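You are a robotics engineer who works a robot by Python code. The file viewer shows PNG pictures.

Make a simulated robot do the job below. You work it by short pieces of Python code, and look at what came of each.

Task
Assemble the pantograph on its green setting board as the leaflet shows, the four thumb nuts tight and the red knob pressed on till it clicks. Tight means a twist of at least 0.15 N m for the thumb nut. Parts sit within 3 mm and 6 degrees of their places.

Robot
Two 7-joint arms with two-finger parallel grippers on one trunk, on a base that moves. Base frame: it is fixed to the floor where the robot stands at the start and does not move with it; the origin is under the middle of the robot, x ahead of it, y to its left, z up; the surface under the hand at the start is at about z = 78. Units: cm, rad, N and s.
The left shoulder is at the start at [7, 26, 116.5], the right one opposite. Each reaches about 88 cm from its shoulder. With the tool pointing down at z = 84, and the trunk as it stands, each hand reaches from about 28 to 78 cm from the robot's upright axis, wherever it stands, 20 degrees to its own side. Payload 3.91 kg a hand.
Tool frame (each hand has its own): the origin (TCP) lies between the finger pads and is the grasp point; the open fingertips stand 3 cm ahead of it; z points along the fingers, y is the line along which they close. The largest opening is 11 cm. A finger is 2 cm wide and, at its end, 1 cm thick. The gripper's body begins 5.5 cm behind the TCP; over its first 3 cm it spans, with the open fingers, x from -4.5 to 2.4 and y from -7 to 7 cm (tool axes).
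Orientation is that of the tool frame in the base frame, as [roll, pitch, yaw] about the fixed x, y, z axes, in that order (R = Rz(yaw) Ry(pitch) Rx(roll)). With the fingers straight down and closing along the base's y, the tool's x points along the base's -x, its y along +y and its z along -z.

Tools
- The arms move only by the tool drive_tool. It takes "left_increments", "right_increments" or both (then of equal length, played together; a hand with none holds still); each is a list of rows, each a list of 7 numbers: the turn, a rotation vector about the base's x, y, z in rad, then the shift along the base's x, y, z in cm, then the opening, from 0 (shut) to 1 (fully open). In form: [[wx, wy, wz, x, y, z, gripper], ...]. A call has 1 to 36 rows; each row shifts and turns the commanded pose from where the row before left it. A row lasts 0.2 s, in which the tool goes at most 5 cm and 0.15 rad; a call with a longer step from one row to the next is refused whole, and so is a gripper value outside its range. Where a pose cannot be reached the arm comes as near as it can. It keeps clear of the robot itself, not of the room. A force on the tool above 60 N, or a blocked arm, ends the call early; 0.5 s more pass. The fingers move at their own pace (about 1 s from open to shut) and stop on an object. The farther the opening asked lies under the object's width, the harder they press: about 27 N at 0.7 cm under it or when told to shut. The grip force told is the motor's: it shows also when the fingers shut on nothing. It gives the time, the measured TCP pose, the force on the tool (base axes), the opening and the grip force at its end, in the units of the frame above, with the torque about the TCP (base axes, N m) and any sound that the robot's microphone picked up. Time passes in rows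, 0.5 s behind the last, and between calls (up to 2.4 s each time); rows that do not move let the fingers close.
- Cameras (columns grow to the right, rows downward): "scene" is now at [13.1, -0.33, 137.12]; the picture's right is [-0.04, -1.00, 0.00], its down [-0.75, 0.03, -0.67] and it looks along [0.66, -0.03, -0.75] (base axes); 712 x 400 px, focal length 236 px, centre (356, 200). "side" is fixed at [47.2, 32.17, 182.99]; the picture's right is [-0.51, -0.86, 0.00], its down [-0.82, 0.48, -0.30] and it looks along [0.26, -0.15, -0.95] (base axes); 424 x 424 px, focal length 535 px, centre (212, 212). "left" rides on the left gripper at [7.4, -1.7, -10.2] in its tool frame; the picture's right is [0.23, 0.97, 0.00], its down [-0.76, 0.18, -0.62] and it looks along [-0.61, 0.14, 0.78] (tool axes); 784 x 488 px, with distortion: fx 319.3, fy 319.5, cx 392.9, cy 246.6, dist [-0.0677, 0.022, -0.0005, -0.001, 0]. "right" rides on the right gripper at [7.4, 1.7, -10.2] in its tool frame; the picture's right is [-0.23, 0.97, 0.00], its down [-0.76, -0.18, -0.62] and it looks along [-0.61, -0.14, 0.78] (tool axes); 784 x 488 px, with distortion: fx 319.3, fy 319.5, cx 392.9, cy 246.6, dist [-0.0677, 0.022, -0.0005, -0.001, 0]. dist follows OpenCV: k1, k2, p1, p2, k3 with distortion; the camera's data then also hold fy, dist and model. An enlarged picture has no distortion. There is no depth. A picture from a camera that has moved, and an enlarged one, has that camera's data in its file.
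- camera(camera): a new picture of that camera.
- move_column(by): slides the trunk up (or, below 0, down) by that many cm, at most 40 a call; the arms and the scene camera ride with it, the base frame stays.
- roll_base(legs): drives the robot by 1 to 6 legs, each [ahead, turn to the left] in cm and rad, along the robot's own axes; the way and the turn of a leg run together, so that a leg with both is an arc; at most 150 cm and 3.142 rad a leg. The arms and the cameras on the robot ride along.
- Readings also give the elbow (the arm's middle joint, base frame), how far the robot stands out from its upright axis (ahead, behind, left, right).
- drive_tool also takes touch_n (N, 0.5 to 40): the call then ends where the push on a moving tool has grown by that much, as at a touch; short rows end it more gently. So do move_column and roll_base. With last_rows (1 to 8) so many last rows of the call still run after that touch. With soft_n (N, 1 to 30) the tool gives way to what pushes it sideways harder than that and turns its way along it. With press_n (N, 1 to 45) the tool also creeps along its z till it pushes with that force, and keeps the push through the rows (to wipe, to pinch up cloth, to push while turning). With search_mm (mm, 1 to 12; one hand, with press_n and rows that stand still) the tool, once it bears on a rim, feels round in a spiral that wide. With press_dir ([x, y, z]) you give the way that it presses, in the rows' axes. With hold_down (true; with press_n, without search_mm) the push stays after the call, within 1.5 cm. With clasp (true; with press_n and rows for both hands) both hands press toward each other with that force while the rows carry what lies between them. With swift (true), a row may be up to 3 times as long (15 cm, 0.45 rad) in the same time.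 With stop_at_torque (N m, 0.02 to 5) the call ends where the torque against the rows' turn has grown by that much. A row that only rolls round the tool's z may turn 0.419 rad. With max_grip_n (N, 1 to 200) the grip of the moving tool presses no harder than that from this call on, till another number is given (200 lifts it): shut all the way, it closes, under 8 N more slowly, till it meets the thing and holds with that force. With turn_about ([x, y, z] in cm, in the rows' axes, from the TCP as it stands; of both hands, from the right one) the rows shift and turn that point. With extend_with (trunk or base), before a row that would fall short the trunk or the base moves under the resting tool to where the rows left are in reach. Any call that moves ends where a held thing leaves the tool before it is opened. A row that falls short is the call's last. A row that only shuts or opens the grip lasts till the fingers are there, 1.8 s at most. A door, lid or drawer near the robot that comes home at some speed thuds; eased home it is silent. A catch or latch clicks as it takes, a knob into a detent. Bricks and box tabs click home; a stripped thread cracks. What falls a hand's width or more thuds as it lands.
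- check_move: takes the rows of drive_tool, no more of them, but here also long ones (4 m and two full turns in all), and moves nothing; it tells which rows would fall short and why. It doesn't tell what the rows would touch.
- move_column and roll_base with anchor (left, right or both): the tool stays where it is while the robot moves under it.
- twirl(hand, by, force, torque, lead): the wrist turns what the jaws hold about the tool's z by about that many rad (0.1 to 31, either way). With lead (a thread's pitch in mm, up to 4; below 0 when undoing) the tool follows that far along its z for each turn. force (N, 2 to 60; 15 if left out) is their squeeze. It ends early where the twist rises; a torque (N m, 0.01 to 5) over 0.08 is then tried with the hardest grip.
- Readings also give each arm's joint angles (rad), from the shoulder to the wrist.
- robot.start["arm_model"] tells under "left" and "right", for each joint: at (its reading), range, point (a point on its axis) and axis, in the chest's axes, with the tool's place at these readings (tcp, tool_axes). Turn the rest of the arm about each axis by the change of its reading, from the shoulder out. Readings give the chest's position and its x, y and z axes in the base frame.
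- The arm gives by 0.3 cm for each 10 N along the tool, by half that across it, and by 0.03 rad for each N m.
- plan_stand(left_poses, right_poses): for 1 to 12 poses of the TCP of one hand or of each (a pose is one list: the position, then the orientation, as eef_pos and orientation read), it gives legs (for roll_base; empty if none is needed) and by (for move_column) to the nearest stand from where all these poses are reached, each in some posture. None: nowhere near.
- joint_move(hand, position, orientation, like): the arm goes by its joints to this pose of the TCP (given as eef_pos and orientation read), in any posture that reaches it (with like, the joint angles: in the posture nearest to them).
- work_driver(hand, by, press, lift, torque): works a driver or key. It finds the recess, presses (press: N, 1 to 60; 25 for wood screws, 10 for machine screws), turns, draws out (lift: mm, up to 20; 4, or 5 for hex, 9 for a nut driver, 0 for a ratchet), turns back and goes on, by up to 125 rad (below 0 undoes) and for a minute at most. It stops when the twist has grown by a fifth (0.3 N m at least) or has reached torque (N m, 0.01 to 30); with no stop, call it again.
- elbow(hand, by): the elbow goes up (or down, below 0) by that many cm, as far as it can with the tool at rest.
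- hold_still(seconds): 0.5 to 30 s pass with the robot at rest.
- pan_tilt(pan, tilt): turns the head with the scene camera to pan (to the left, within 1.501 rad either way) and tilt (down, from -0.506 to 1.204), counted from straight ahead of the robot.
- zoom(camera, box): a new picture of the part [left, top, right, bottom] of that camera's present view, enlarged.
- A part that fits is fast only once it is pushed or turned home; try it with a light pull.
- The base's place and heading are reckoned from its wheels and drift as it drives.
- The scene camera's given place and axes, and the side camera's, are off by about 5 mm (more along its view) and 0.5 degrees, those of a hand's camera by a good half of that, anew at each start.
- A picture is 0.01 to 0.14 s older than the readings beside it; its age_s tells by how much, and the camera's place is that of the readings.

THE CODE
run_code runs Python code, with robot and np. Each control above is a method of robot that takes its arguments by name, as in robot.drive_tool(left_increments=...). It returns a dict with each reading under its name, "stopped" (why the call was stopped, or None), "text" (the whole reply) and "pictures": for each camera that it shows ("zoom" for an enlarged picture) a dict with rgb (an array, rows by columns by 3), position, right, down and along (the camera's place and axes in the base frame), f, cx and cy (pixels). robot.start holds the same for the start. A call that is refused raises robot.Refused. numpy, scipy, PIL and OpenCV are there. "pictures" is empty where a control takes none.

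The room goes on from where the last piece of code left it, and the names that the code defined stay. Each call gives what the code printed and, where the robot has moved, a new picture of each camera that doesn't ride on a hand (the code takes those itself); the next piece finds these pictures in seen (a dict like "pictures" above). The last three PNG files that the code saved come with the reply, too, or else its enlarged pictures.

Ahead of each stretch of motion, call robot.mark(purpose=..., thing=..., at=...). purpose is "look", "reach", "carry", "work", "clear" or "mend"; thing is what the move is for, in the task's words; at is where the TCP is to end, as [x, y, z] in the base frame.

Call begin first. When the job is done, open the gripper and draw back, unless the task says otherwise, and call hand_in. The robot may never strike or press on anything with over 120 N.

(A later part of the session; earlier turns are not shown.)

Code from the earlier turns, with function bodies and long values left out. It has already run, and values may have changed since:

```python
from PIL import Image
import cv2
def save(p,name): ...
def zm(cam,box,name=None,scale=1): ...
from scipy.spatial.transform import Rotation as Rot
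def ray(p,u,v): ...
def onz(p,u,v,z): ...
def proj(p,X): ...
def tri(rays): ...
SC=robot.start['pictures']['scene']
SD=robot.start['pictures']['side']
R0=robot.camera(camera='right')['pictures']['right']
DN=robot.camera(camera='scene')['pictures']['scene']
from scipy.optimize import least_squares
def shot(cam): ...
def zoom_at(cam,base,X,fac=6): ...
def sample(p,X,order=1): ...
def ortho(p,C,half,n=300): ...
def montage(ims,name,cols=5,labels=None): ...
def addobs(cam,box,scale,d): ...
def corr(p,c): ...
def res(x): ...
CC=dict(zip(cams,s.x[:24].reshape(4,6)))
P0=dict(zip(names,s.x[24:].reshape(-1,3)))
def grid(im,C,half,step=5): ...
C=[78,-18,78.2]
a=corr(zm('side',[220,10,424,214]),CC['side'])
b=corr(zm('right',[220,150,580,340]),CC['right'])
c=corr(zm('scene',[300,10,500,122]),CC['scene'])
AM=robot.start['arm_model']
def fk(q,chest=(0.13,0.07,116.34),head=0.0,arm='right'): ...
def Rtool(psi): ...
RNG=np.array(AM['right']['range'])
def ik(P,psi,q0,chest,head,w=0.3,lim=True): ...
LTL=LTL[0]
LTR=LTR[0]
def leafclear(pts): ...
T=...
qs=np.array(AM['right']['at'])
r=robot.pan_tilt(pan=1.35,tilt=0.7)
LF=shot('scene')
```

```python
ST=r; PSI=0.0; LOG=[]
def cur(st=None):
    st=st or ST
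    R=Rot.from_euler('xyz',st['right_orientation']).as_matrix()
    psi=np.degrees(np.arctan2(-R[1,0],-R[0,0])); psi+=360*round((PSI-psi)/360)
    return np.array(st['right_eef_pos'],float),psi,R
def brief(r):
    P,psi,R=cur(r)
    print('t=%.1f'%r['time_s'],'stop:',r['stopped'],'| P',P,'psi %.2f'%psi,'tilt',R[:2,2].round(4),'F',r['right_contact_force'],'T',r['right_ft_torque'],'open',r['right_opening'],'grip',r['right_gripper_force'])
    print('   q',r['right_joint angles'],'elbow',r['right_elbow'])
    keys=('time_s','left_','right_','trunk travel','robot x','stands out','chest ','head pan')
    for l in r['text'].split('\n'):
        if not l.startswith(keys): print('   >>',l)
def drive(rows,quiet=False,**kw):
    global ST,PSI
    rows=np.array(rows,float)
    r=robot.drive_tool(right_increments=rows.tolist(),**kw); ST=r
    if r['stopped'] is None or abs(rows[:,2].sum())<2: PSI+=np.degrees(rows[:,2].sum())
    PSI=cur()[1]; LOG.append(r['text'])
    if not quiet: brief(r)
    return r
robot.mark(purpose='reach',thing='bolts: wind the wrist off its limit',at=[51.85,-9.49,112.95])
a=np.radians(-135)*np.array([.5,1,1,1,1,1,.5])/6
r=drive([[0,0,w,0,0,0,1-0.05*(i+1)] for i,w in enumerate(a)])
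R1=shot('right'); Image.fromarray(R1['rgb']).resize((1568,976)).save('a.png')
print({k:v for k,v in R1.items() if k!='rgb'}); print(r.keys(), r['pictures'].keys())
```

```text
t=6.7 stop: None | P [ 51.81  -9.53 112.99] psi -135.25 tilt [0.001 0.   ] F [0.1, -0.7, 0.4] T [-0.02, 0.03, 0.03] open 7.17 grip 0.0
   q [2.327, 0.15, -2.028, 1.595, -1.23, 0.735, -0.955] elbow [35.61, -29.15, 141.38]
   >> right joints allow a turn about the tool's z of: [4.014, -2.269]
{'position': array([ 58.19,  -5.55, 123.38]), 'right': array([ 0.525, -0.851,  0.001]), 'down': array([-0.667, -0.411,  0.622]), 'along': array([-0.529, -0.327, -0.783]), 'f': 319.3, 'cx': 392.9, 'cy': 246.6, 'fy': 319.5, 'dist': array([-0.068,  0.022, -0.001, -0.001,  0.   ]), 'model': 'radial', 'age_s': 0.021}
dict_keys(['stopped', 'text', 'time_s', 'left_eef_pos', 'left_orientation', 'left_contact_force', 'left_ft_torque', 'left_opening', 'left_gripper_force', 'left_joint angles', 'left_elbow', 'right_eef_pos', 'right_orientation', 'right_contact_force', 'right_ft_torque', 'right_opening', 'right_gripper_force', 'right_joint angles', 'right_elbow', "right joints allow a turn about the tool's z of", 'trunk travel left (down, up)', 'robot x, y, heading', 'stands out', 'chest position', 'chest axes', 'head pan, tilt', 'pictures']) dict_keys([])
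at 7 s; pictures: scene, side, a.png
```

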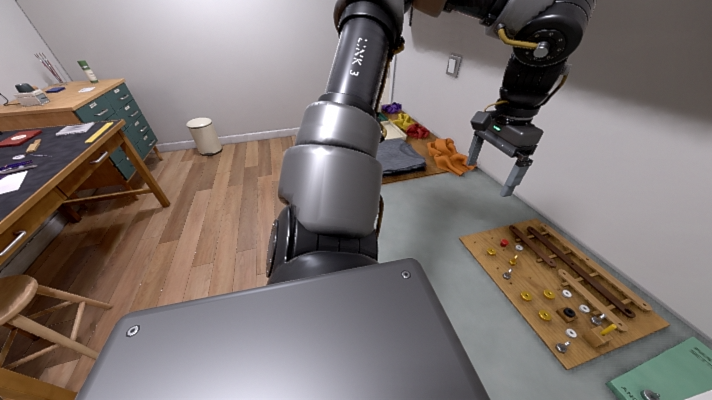

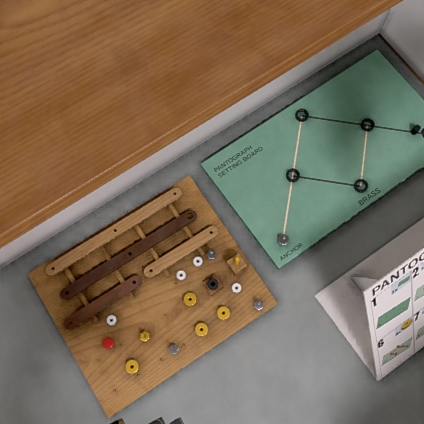

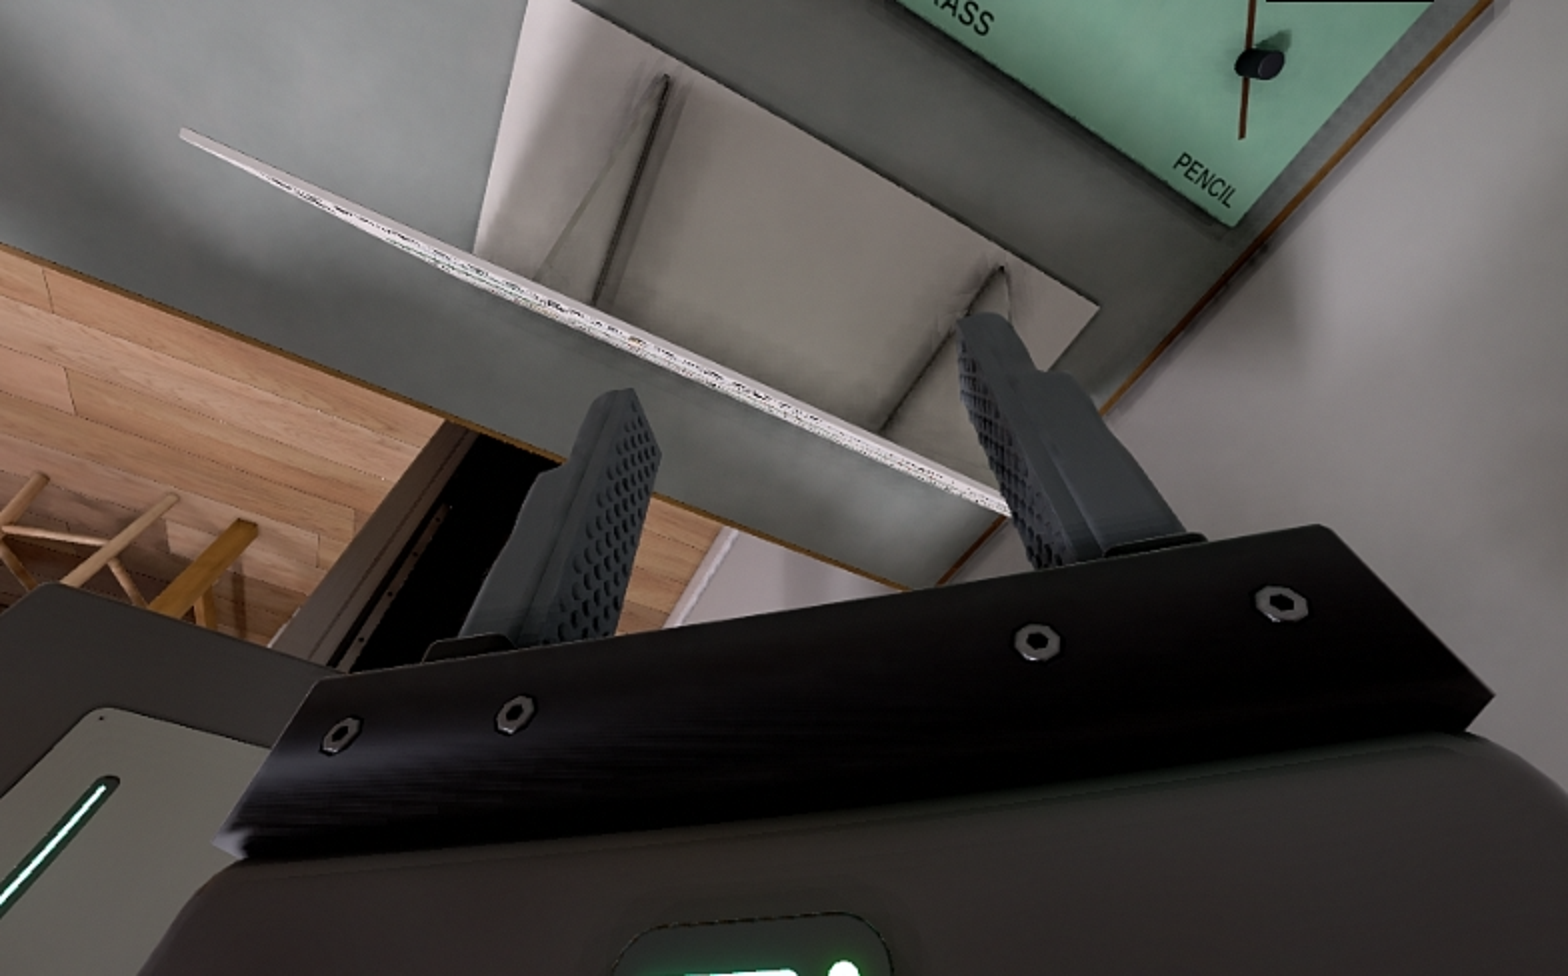

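```python
p=zm('right',[100,190,330,345],'a.png',2)
Rc=R1
for n,(u,v) in dict(bl1=(447,420),bl2=(268,648),fl1=(478,433),fl2=(335,667),fr=(562,464)).items():
    o,d=ray(Rc,u/2,v/2); print(n,[ (o+d*(x-o[0])/d[0]).round(1) for x in (-8,-4,0,4,8)])
for u,v in [(0,246),(447,418),(905,585),(938,585)]: print(onz(Rc,u/2,v/2,78.1))
print('leaflet',tri([ray(R1,181/2,131/2),ray(corr(SD,CC['side']),363.5,291.5),ray(corr(DN,CC['scene']),306,69)]), onz(R1,1100/2,306/2,78.4),onz(R1,1242/2,138/2,80),onz(R1,1265/2,65/2,82.0),onz(R1,1236/2,225/2,80))
for u,v in [(1497,2),(1105,418)]: print('right edge',onz(Rc,u/2,v/2,78.1))
```

```text
bl1 [array([-8. , 10.6, 46.3]), array([-4. ,  9.6, 50.9]), array([ 0. ,  8.7, 55.6]), array([ 4. ,  7.7, 60.2]), array([ 8. ,  6.7, 64.9])]
bl2 [array([-8. , 11. , 86.9]), array([-4. , 10. , 89.1]), array([ 0. ,  9. , 91.3]), array([ 4. ,  8. , 93.5]), array([ 8. ,  7. , 95.8])]
fl1 [array([-8. ,  6.2, 46.1]), array([-4. ,  5.4, 50.8]), array([-0. ,  4.7, 55.4]), array([ 4. ,  4. , 60.1]), array([ 8. ,  3.3, 64.8])]
fl2 [array([-8. ,  5.1, 86.7]), array([-4. ,  4.5, 88.9]), array([ 0. ,  3.8, 91.1]), array([ 4. ,  3.2, 93.4]), array([ 8. ,  2.5, 95.6])]
fr [array([-8. , -6.3, 44.8]), array([-4. , -6.3, 49.5]), array([ 0. , -6.2, 54.3]), array([ 4. , -6.2, 59. ]), array([ 8. , -6.2, 63.8])]
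[17.271 35.363 78.1  ]
[19.529  3.996 78.1  ]
[ 23.806 -41.227  78.1  ]
[ 25.582 -44.15   78.1  ]
leaflet (array([ 47.4  ,   6.974, 104.494]), [0.072, 0.088, 0.075]) [ 55.172 -34.913  78.4  ] [ 67.733 -33.05   80.   ] [ 70.257 -29.636  82.   ] [ 64.273 -37.355  80.   ]
right edge [ 80.237 -40.582  78.1  ]
right edge [ 48.604 -43.13   78.1  ]
at 7 s; pictures: a.png
```

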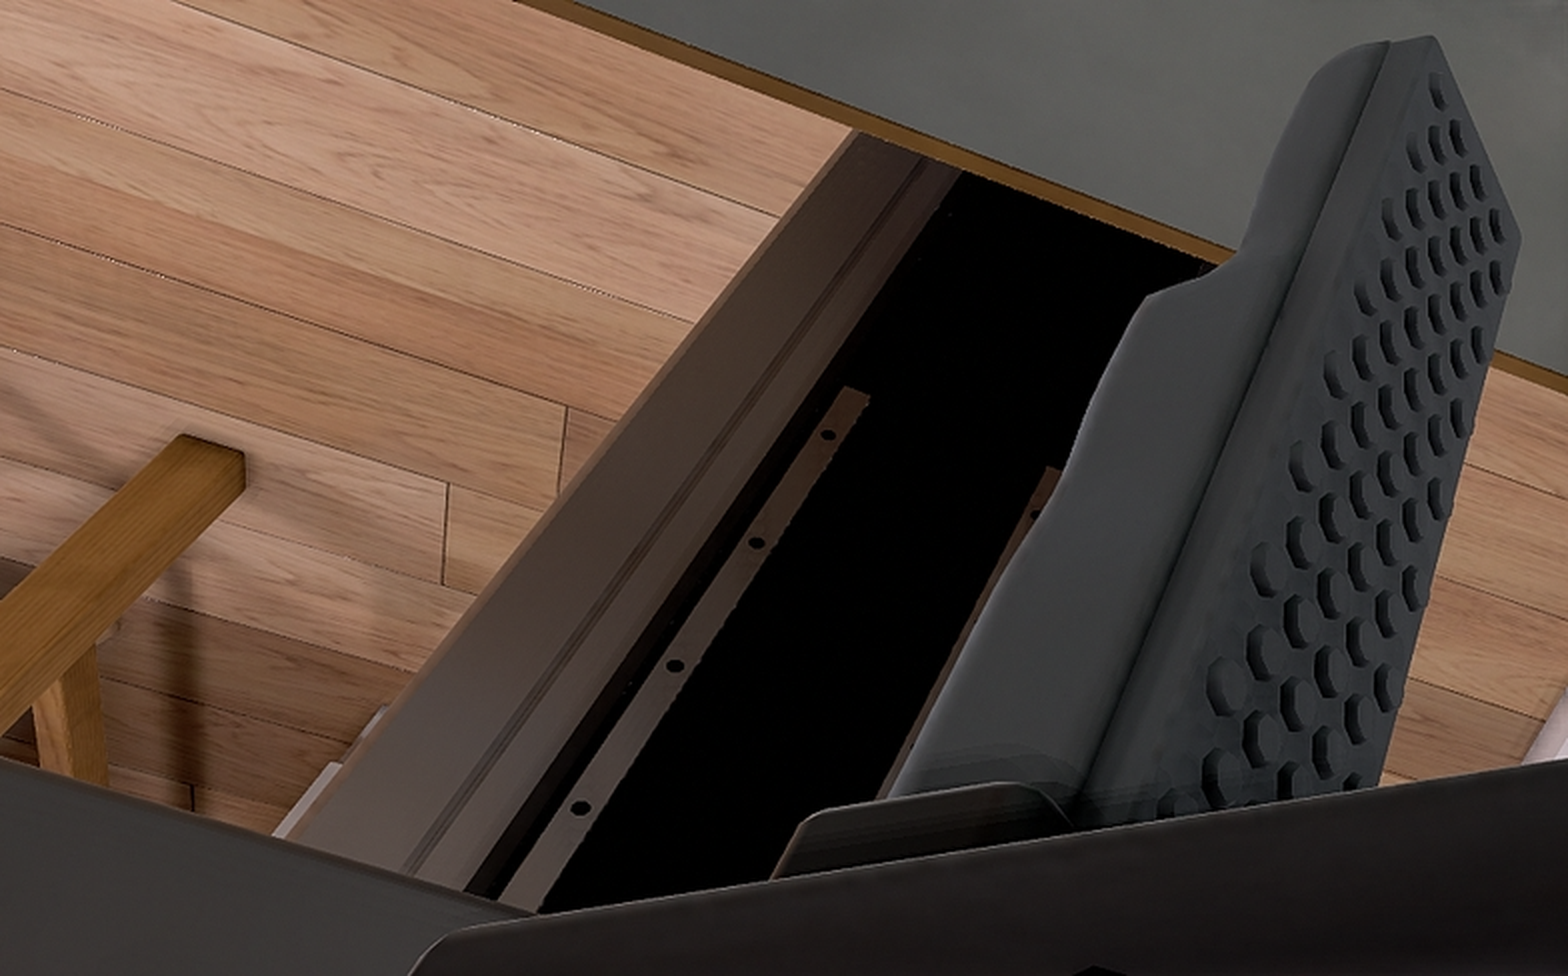

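```python
for n,(u,v) in dict(railL=(828,435),railLtop=(857,394),railRtopL=(1045,466),railLtopL=(843,386)).items():
    o,d=ray(p,u/2,v/2); print(n,[ (o+d*(x-o[0])/d[0]).round(1) for x in (-12,-8,-4,0,4)])
o,d=ray(R1,52/2,583/2); print('chest corner',[ (o+d*(x-o[0])/d[0]).round(1) for x in (8,12,16)])
LTL=np.array([47.4,7.0,104.5])
def ikj(P,psi,q0,chest,head,j,val):
    def f(q):
        pts,t,R=fk(q,chest,head)
        return np.r_[t-P,30*Rot.from_matrix(R@Rtool(psi).T).as_rotvec(),1.0*(q[j]-val)]
    lo,hi=RNG[:,0].copy(),RNG[:,1].copy(); lo[6]=-9;hi[6]=9
    s=least_squares(f,np.clip(q0,lo+1e-3,hi-1e-3),bounds=(lo,hi)); return s.x,np.linalg.norm(s.fun[:6])
qs=np.array([2.0,0.6,-2.2,1.4,-1.1,0.4,1.5])
for bx,by,h,cz in [(14,27,18,116.3),(14,27,18,122),(18,30,5,120)]:
    print('stand',bx,by,h,cz)
    for n,P in T.items():
        s=''
        for j,val in [(2,-2.45),(4,-1.35)]:
            q,e=ikj(np.array(P),94,qs,(bx,by,cz),np.radians(h),j,val); pts,_,_=fk(q,(bx,by,cz),np.radians(h))
            s+=' %s e%.1f %s leaf %.0f |'%(q.round(1),e,pts[3].round(0),leafclear(pts))
        print('  %-6s'%n,s)
```

```text
railL [array([-12. ,   5. ,  60.7]), array([-8. ,  4.4, 64.2]), array([-4. ,  3.8, 67.8]), array([ 0. ,  3.2, 71.4]), array([ 4. ,  2.6, 75. ])]
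railLtop [array([-12. ,   5. ,  57.9]), array([-8. ,  4.4, 61.6]), array([-4. ,  3.8, 65.3]), array([ 0. ,  3.2, 69.1]), array([ 4. ,  2.6, 72.8])]
railRtopL [array([-12. ,  -3.3,  57.8]), array([-8. , -3.4, 61.5]), array([-4. , -3.6, 65.2]), array([ 0. , -3.7, 69. ]), array([ 4. , -3.8, 72.7])]
railLtopL [array([-12. ,   5.6,  57.7]), array([-8. ,  5. , 61.5]), array([-4. ,  4.4, 65.2]), array([ 0. ,  3.7, 69. ]), array([ 4. ,  3.1, 72.7])]
chest corner [array([ 8. , 19.9, 95.9]), array([12. , 17.8, 98.1]), array([ 16. ,  15.8, 100.3])]
stand 14 27 18 116.3
  b1      [ 1.9  0.3 -2.4  2.4 -0.8 -0.2  2. ] e0.0 [ 65.   5. 127.] leaf 13 | [ 1.6  0.6 -1.9  2.4 -1.4 -0.2  2. ] e0.0 [ 66.  -2. 116.] leaf 12 |
  knob    [ 1.9 -0.3 -2.4  1.4 -0.6  0.4  2. ] e0.0 [ 58.  27. 124.] leaf 18 | [ 1.5 -0.1 -1.8  1.2 -1.3  0.   1.6] e0.0 [ 62.  23. 114.] leaf 13 |
  LL      [ 1.7 -0.  -2.4  0.9 -0.9  0.6  1.3] e0.0 [ 63.  20. 118.] leaf 14 | [ 1.5 -0.1 -1.9  0.5 -1.4  0.3  0.8] e0.0 [ 63.  21. 113.] leaf 12 |
  anchor  [ 2.   0.8 -2.4  2.2 -0.9 -0.1  1.5] e0.0 [ 62. -11. 125.] leaf 16 | [ 1.6  0.9 -1.9  2.2 -1.3 -0.1  1.5] e0.0 [ 61. -15. 117.] leaf 12 |
  n1      [ 2.   0.9 -2.4  1.7 -1.   0.1  1. ] e0.0 [ 60. -16. 123.] leaf 16 | [ 1.6  1.  -1.8  1.7 -1.3 -0.   0.9] e0.0 [ 59. -19. 116.] leaf 12 |
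  n2      [ 1.8  0.8 -2.4  1.1 -1.   0.4  0.6] e0.0 [ 62. -13. 120.] leaf 14 | [ 1.6  0.9 -1.8  0.9 -1.3  0.2  0.3] e0.0 [ 62. -14. 115.] leaf 11 |
  n2hi    [ 2.   0.8 -2.4  1.1 -1.2  0.5  0.5] e0.0 [ 61. -13. 125.] leaf 16 | [ 1.9  0.9 -2.2  1.  -1.3  0.3  0.4] e0.0 [ 61. -14. 122.] leaf 15 |
  n3      [ 2.   1.2 -2.4  1.3 -1.1  0.3  0.4] e0.0 [ 54. -24. 120.] leaf 15 | [ 1.6  1.3 -1.8  1.2 -1.4  0.1  0.2] e0.0 [ 53. -25. 116.] leaf 11 |
  nb      [ 2.1  1.4 -2.4  2.  -1.2 -0.   0.8] e0.0 [ 49. -27. 119.] leaf 13 | [ 1.6  1.4 -1.9  1.9 -1.3 -0.1  0.8] e0.0 [ 49. -28. 116.] leaf 11 |
  pen     [ 2.2  1.5 -2.4  1.3 -1.4  0.1  0. ] e0.0 [ 44. -30. 116.] leaf 11 | [ 2.4  1.5 -2.6  1.3 -1.4  0.1  0. ] e0.0 [ 44. -30. 117.] leaf 11 |
stand 14 27 18 122
  b1      [ 1.8  0.4 -2.4  2.3 -0.8 -0.3  1.9] e0.0 [ 66.   5. 127.] leaf 13 | [ 1.4  0.6 -1.9  2.3 -1.3 -0.3  1.9] e0.0 [ 66.  -2. 116.] leaf 13 |
  knob    [ 1.7 -0.3 -2.4  1.3 -0.7  0.3  1.9] e0.0 [ 59.  28. 125.] leaf 21 | [ 1.4 -0.1 -1.8  1.1 -1.3 -0.1  1.5] e0.0 [ 61.  23. 115.] leaf 16 |
  LL      [ 1.5 -0.1 -2.4  0.7 -0.9  0.6  1.3] e0.0 [ 63.  21. 118.] leaf 17 | [ 1.4 -0.2 -2.2  0.2 -1.2  0.5  0.8] e0.0 [ 59.  25. 114.] leaf 16 |
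  anchor  [ 1.8  0.8 -2.4  2.1 -0.9 -0.2  1.4] e0.0 [ 63. -10. 127.] leaf 16 | [ 1.4  0.9 -1.7  2.1 -1.4 -0.3  1.4] e0.0 [ 61. -15. 117.] leaf 14 |
  n1      [ 1.8  0.9 -2.4  1.7 -0.9  0.1  1. ] e0.0 [ 61. -15. 125.] leaf 20 | [ 1.3  1.  -1.6  1.6 -1.3 -0.1  0.8] e0.0 [ 59. -18. 116.] leaf 13 |
  n2      [ 1.7  0.8 -2.4  1.  -0.9  0.4  0.6] e0.0 [ 63. -12. 122.] leaf 18 | [ 1.3  0.9 -1.6  0.8 -1.4  0.   0.2] e0.0 [ 62. -13. 116.] leaf 14 |
  n2hi    [ 1.9  0.8 -2.4  1.1 -1.   0.5  0.5] e0.0 [ 62. -13. 127.] leaf 20 | [ 1.6  0.9 -1.9  1.  -1.3  0.2  0.3] e0.0 [ 62. -14. 123.] leaf 18 |
  n3      [ 1.8  1.2 -2.4  1.3 -0.9  0.3  0.4] e0.0 [ 56. -22. 123.] leaf 18 | [ 1.1  1.2 -1.3  1.1 -1.3 -0.1  0.1] e0.0 [ 53. -24. 116.] leaf 12 |
  nb      [ 1.9  1.3 -2.4  1.9 -1.  -0.1  0.8] e0.0 [ 51. -26. 123.] leaf 16 | [ 0.9  1.4 -1.1  1.8 -1.3 -0.2  0.7] e0.0 [ 48. -28. 116.] leaf 11 |
  pen     [ 2.   1.5 -2.4  1.3 -1.1  0.2  0.1] e0.0 [ 46. -30. 122.] leaf 14 | [ 0.3  1.5 -0.5  1.2 -1.3 -0.  -0.1] e0.0 [ 44. -30. 117.] leaf 11 |
stand 18 30 5 120
  b1      [ 1.9  0.1 -2.4  2.3 -0.7 -0.3  1.9] e0.0 [ 64.   5. 128.] leaf 13 | [ 1.5  0.4 -1.9  2.3 -1.4 -0.3  1.9] e0.0 [ 64.  -3. 116.] leaf 13 |
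  knob    [ 1.6 -0.4 -2.1  1.2 -1.   0.2  1.7] e0.0 [ 59.  25. 120.] leaf 18 | [ 1.4 -0.3 -1.8  1.1 -1.3 -0.   1.5] e0.0 [ 60.  23. 114.] leaf 15 |
  LL      [ 1.4 -0.4 -2.4  0.3 -1.1  0.7  0.9] e0.0 [ 59.  24. 113.] leaf 15 | [ 1.4 -0.4 -2.4  0.3 -1.1  0.7  0.9] e0.0 [ 59.  24. 113.] leaf 15 |
  anchor  [ 1.9  0.5 -2.4  2.1 -0.8 -0.1  1.4] e0.0 [ 62. -10. 127.] leaf 16 | [ 1.5  0.7 -1.8  2.1 -1.3 -0.2  1.3] e0.0 [ 59. -15. 117.] leaf 13 |
  n1      [ 1.8  0.6 -2.4  1.6 -0.8  0.2  1. ] e0.0 [ 60. -14. 126.] leaf 19 | [ 1.4  0.8 -1.7  1.6 -1.3 -0.1  0.8] e0.0 [ 58. -18. 116.] leaf 13 |
  n2      [ 1.7  0.5 -2.4  0.9 -0.9  0.5  0.6] e0.0 [ 62. -10. 121.] leaf 16 | [ 1.4  0.6 -1.7  0.7 -1.4  0.1  0.1] e0.0 [ 62. -11. 115.] leaf 13 |
  n2hi    [ 1.8  0.6 -2.4  1.  -1.   0.6  0.5] e0.0 [ 61. -11. 126.] leaf 19 | [ 1.7  0.6 -2.   0.9 -1.3  0.3  0.3] e0.0 [ 61. -12. 122.] leaf 17 |
  n3      [ 1.8  0.9 -2.4  1.2 -0.9  0.3  0.4] e0.0 [ 55. -21. 123.] leaf 18 | [ 1.4  1.  -1.6  1.1 -1.3  0.   0.1] e0.0 [ 53. -23. 116.] leaf 12 |
  nb      [ 1.9  1.  -2.4  1.9 -0.9 -0.   0.8] e0.0 [ 51. -25. 124.] leaf 16 | [ 1.4  1.2 -1.6  1.8 -1.3 -0.1  0.7] e0.0 [ 48. -27. 116.] leaf 11 |
  pen     [ 1.9  1.2 -2.4  1.3 -1.   0.3  0.1] e0.0 [ 46. -28. 123.] leaf 14 | [ 1.4  1.3 -1.6  1.2 -1.3  0.  -0.1] e0.0 [ 44. -29. 117.] leaf 11 |
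at 7 s; pictures: none, as the robot has not moved
```

```python
OPEN=ST['right_opening']
def make_rows(way,smooth=2.0,wmax=0.14,op0=None):
    """way: list of (P,psi,opening cm or None,speed cm/row); corners are rounded and the ends eased"""
    P,psi,R=cur(); o=OPEN if op0 is None else op0
    nodes=[np.r_[P,np.radians(psi),o]]; ts=[0.]
    for Pn,ps,on,v in way:
        n=np.r_[np.array(Pn,float),np.radians(ps),nodes[-1][4] if on is None else on]; d=n-nodes[-1]
        ts.append(ts[-1]+max(np.linalg.norm(d[:3])/v,abs(d[3])/wmax,1e-3)); nodes.append(n)
    nodes=np.array(nodes); ts=np.array(ts)
    N=max(1,int(np.ceil(ts[-1]+smooth-1e-6))); ts*= (N-smooth)/ts[-1]
    out=[]
    for k in range(N+1):
        tt=k-np.linspace(0,smooth,41)
        out.append([np.interp(tt,ts,nodes[:,j]).mean() for j in range(5)])
    out=np.array(out); d=np.diff(out,axis=0)
    tilt=Rot.from_matrix(Rtool(psi)@R.T).as_rotvec()
    rows=np.zeros((N,7)); rows[:,2]=d[:,3]; rows[:,3:6]=d[:,:3]; rows[:,6]=np.clip(out[1:,4]/11.0,0,1)
    rows[0,:2]+=tilt[:2]
    return rows
def go(way,smooth=2.0,tail=0,quiet=False,**kw):
    global OPEN
    rows=make_rows(way,smooth)
    if tail: rows=np.r_[rows,np.tile(np.r_[np.zeros(6),rows[-1,6]],(tail,1))]
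    assert len(rows)<=36,len(rows)
    r=drive(rows,quiet=quiet,**kw); OPEN=rows[-1,6]*11
    return r
OPEN=0.65*11
robot.mark(purpose='reach',thing='bolts: hand drawn in for the drive',at=[40,-12,112])
r=go([((40,-12,112),-288,5.0,4)],smooth=1.5)
R2=shot('right'); save(R2,'a.png')
```

```text
t=11.4 stop: None | P [ 39.99 -11.99 111.94] psi -287.49 tilt [0.003 0.002] F [0.3, -0.2, -0.1] T [0.01, 0.03, 0.03] open 5.05 grip 0.0
   q [2.346, 0.349, -1.777, 2.128, -1.222, 0.646, 2.124] elbow [33.67, -36.13, 141.66]
   >> right joints allow a turn about the tool's z of: [0.873, -5.061]
at 11 s; pictures: scene, side, a.png
```

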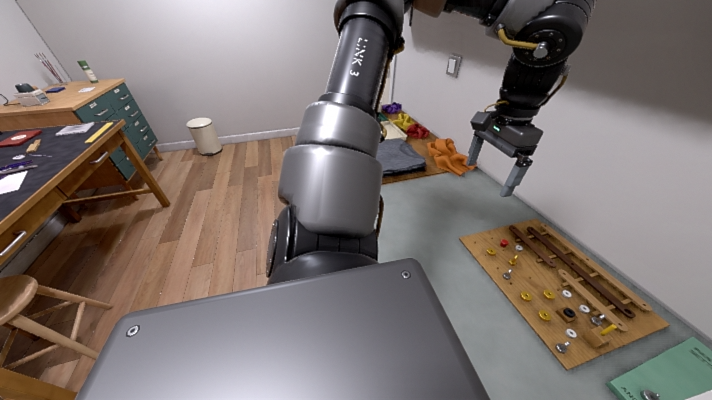

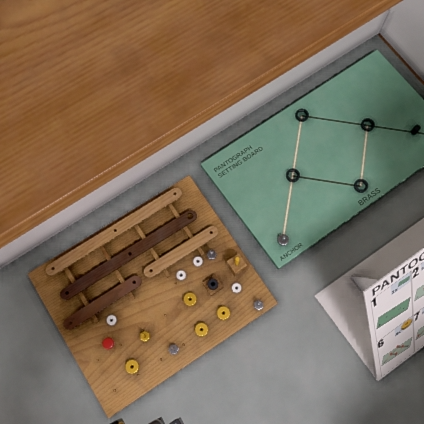

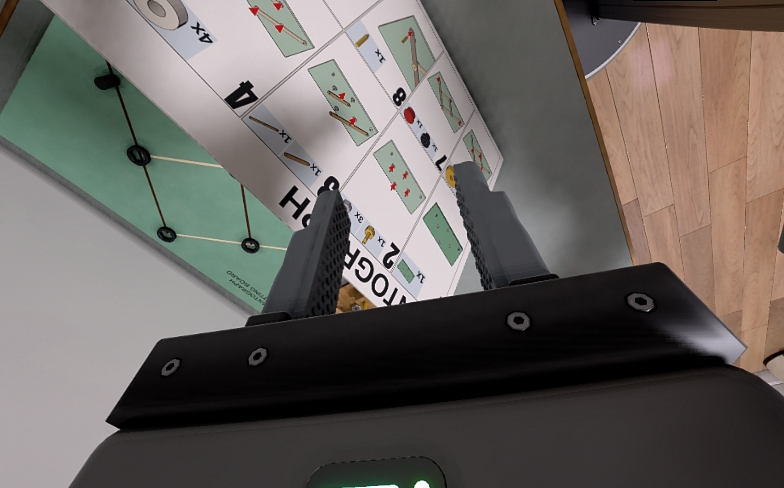

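```python
def zrot(cam,box,name,ang,scale=1.3):
    p=zm(cam,box); im=Image.fromarray(p['rgb']).rotate(ang,expand=True,resample=Image.BICUBIC); im.resize((int(im.width*scale),int(im.height*scale)),Image.LANCZOS).save(name)
zrot('right',[340,10,500,170],'a.png',-125)
zrot('right',[280,50,410,180],'b.png',-128)
```

```text
at 11 s; pictures: a.png, b.png
```

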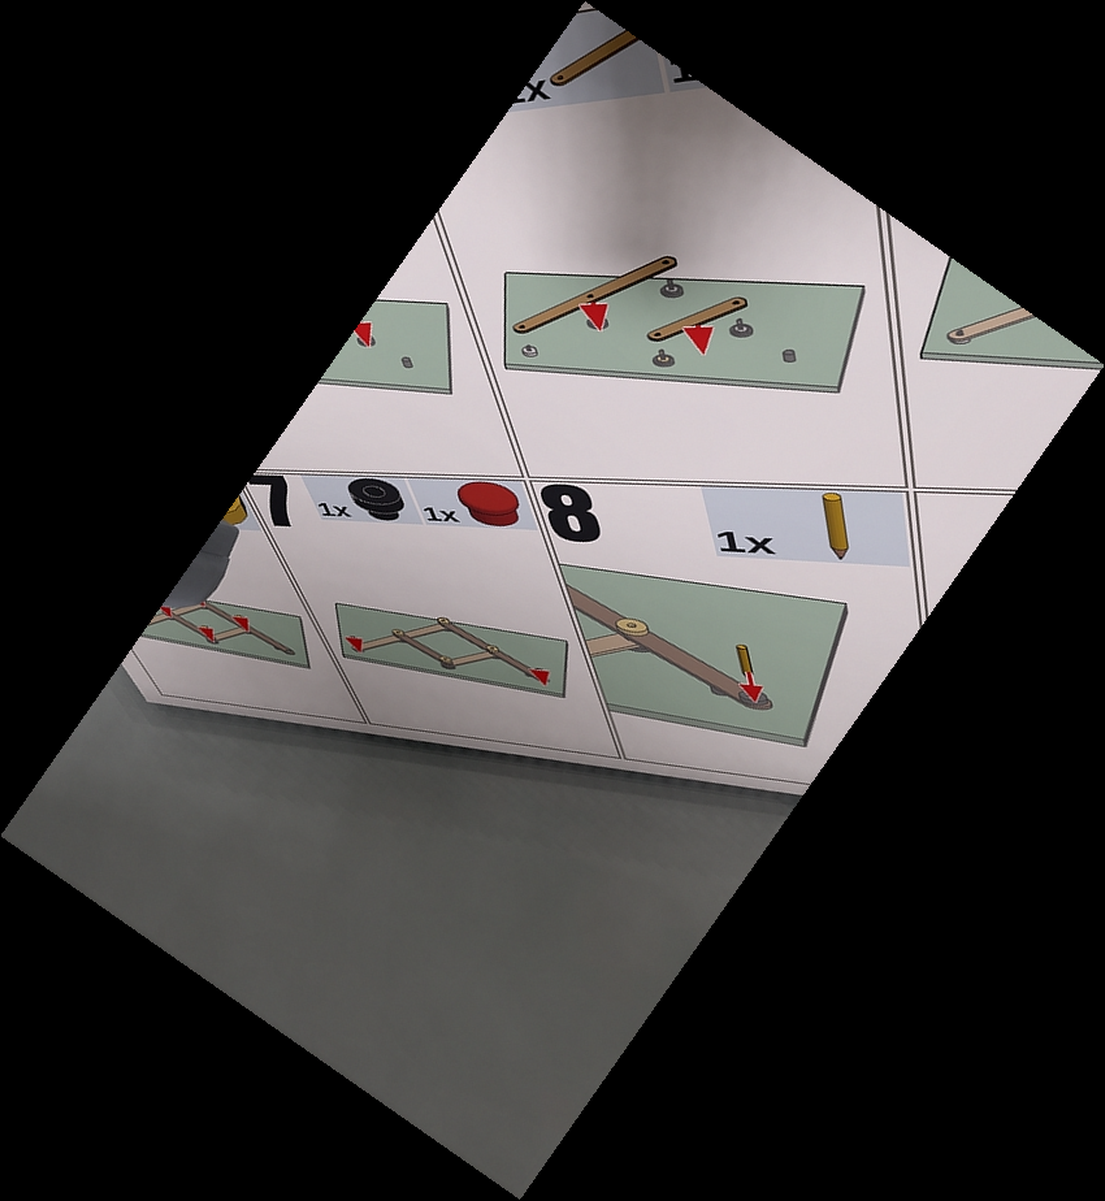

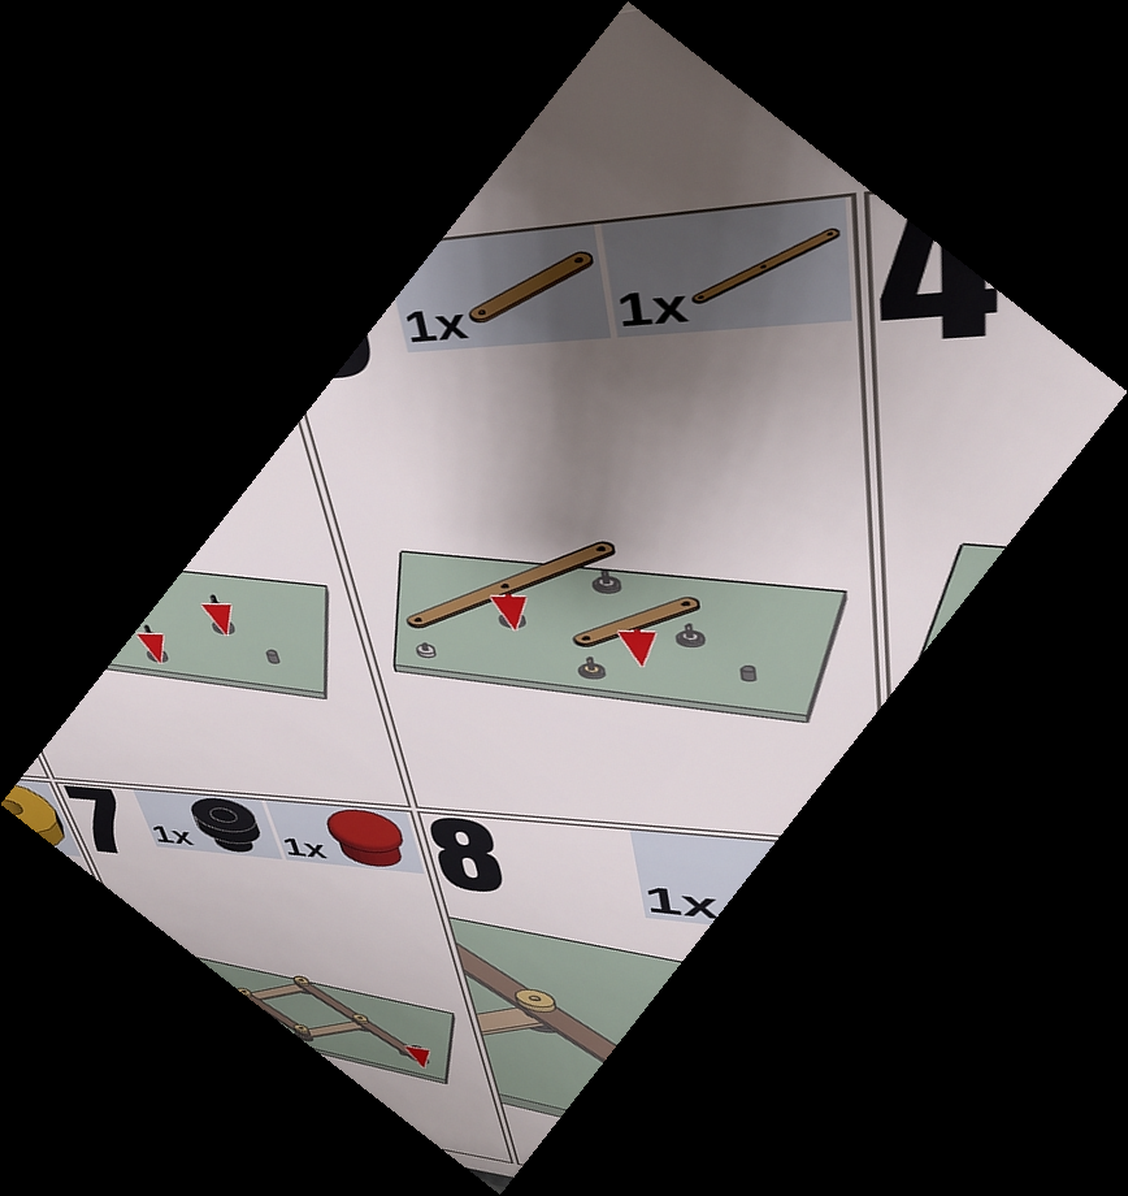

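```python
robot.mark(purpose='reach',thing='stand that reaches tray and setting board',at=[52.8,30.5,112])
r=robot.roll_base(legs=[[0,1.344],[25,0],[0,-0.96],[6,0]]); ST=r; PSI=94; print(r['text'])
r=robot.pan_tilt(pan=-0.6,tilt=0.8); ST=r; PSI=cur()[1]; brief(r)
R3=shot('right'); save(R3,'a.png')
```

```text
time_s: 20.3
left_eef_pos: [36.83, 84.28, 110.93]
left_orientation: [3.141, 0.001, -2.766]
left_contact_force: [-0.3, 0.5, 0.1]
left_ft_torque: [0.0, -0.04, 0.03]
left_opening: 10.99
left_gripper_force: 0.1
left_joint angles: [-0.386, 2.407, 0.36, 1.895, -1.121, 0.656, 2.372]
left_elbow: [12.45, 80.75, 142.29]
right_eef_pos: [53.32, 29.7, 112.25]
right_orientation: [-3.135, 0.0, -1.507]
right_contact_force: [-0.6, 0.4, 0.4]
right_ft_torque: [0.05, -0.01, 0.0]
right_opening: 5.05
right_gripper_force: 0.0
right_joint angles: [2.344, 0.347, -1.777, 2.124, -1.225, 0.646, 2.128]
right_elbow: [56.54, 4.8, 141.69]
trunk travel left (down, up): [-67.5, 26.5]
robot x, y, heading: [11.84, 26.26, 0.377]
stands out: [49.8, 28.4, 58.8, 42.7]
chest position: [11.63, 26.07, 116.47]
chest axes: [[0.9307, 0.3658, 0.0025], [-0.3658, 0.9307, -0.0001], [-0.0023, -0.0008, 1.0]]
head pan, tilt: [1.349, 0.702]
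t=22.6 stop: None | P [ 53.47  29.59 112.02] psi 93.66 tilt [0.006 0.   ] F [-0.8, 0.1, -0.9] T [-0.01, -0.03, -0.03] open 5.05 grip 0.1
   q [2.344, 0.347, -1.777, 2.124, -1.225, 0.646, 2.128] elbow [56.54, 4.8, 141.69]
at 23 s; pictures: scene, side, a.png
```

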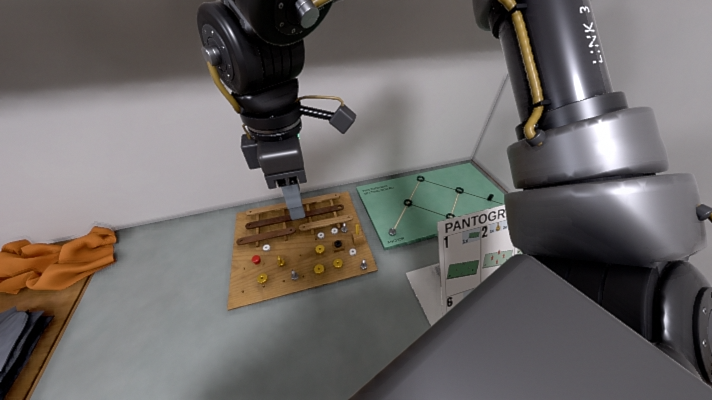

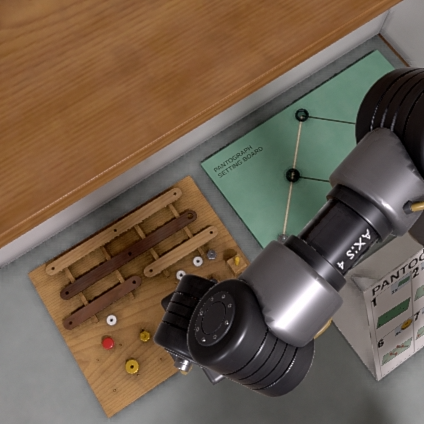

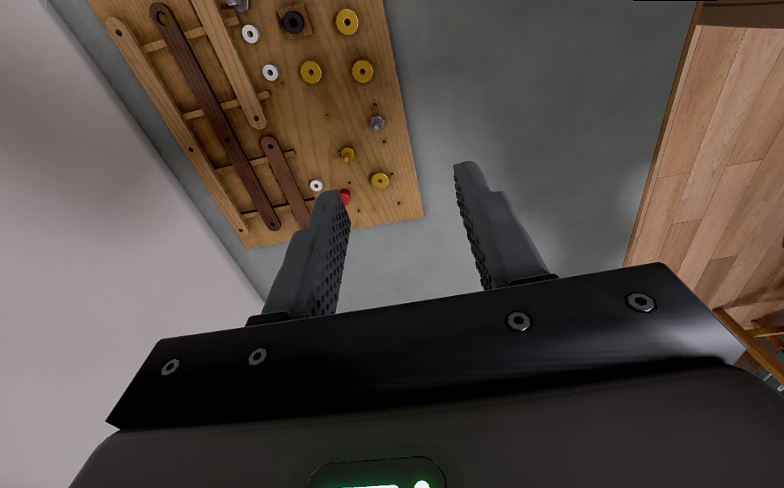

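```python
def toolpose(st):
    return np.array(st['right_eef_pos'],float),Rot.from_euler('xyz',st['right_orientation']).as_matrix()
def camR(p):
    M=np.array([p['right'],p['down'],p['along']]).T; U,_,V=np.linalg.svd(M); return U@V
S3=shot('scene'); SD3=shot('side')
Pt,Rt=toolpose(ST); print(Rt.T@(R3['position']-Pt), Rt.T@camR(R3))
Pt0,Rt0=toolpose(robot.start); print(Rt0.T@(R0['position']-Pt0), Rt0.T@camR(R0))
ns=['holder','nutA','nutB','nutC','nutD','sp2','sp3','sp4','b3','bb','LLr','LLm','LLl','LDr','LDm','LDl','SDr','SLl']
Z3={n:zoom_at('right',R3,P0[n]) for n in ns}
montage([ortho(Z3[n],P0[n],2.2,260) for n in ns],'a.png',6,ns)
ns2=['holder','nutA','nutB','nutC','nutD','sp1','sp2','sp4','b1','b2','b3','bb','anchor','n1','n2','n3','nb','post']
ZS3={n:zoom_at('scene',S3,P0[n]) for n in ns2}
montage([ortho(ZS3[n],P0[n],2.2,260) for n in ns2],'b.png',6,ns2)
zm('scene',[200,70,370,230],'c.png',2)
```

```text
[  7.223   1.697 -10.27 ] [[-0.228 -0.761 -0.607]
 [ 0.974 -0.18  -0.141]
 [-0.002 -0.623  0.782]]
[  7.291   1.82  -10.248] [[-0.226 -0.763 -0.606]
 [ 0.974 -0.177 -0.141]
 [-0.    -0.622  0.783]]
at 23 s; pictures: a.png, b.png, c.png
```

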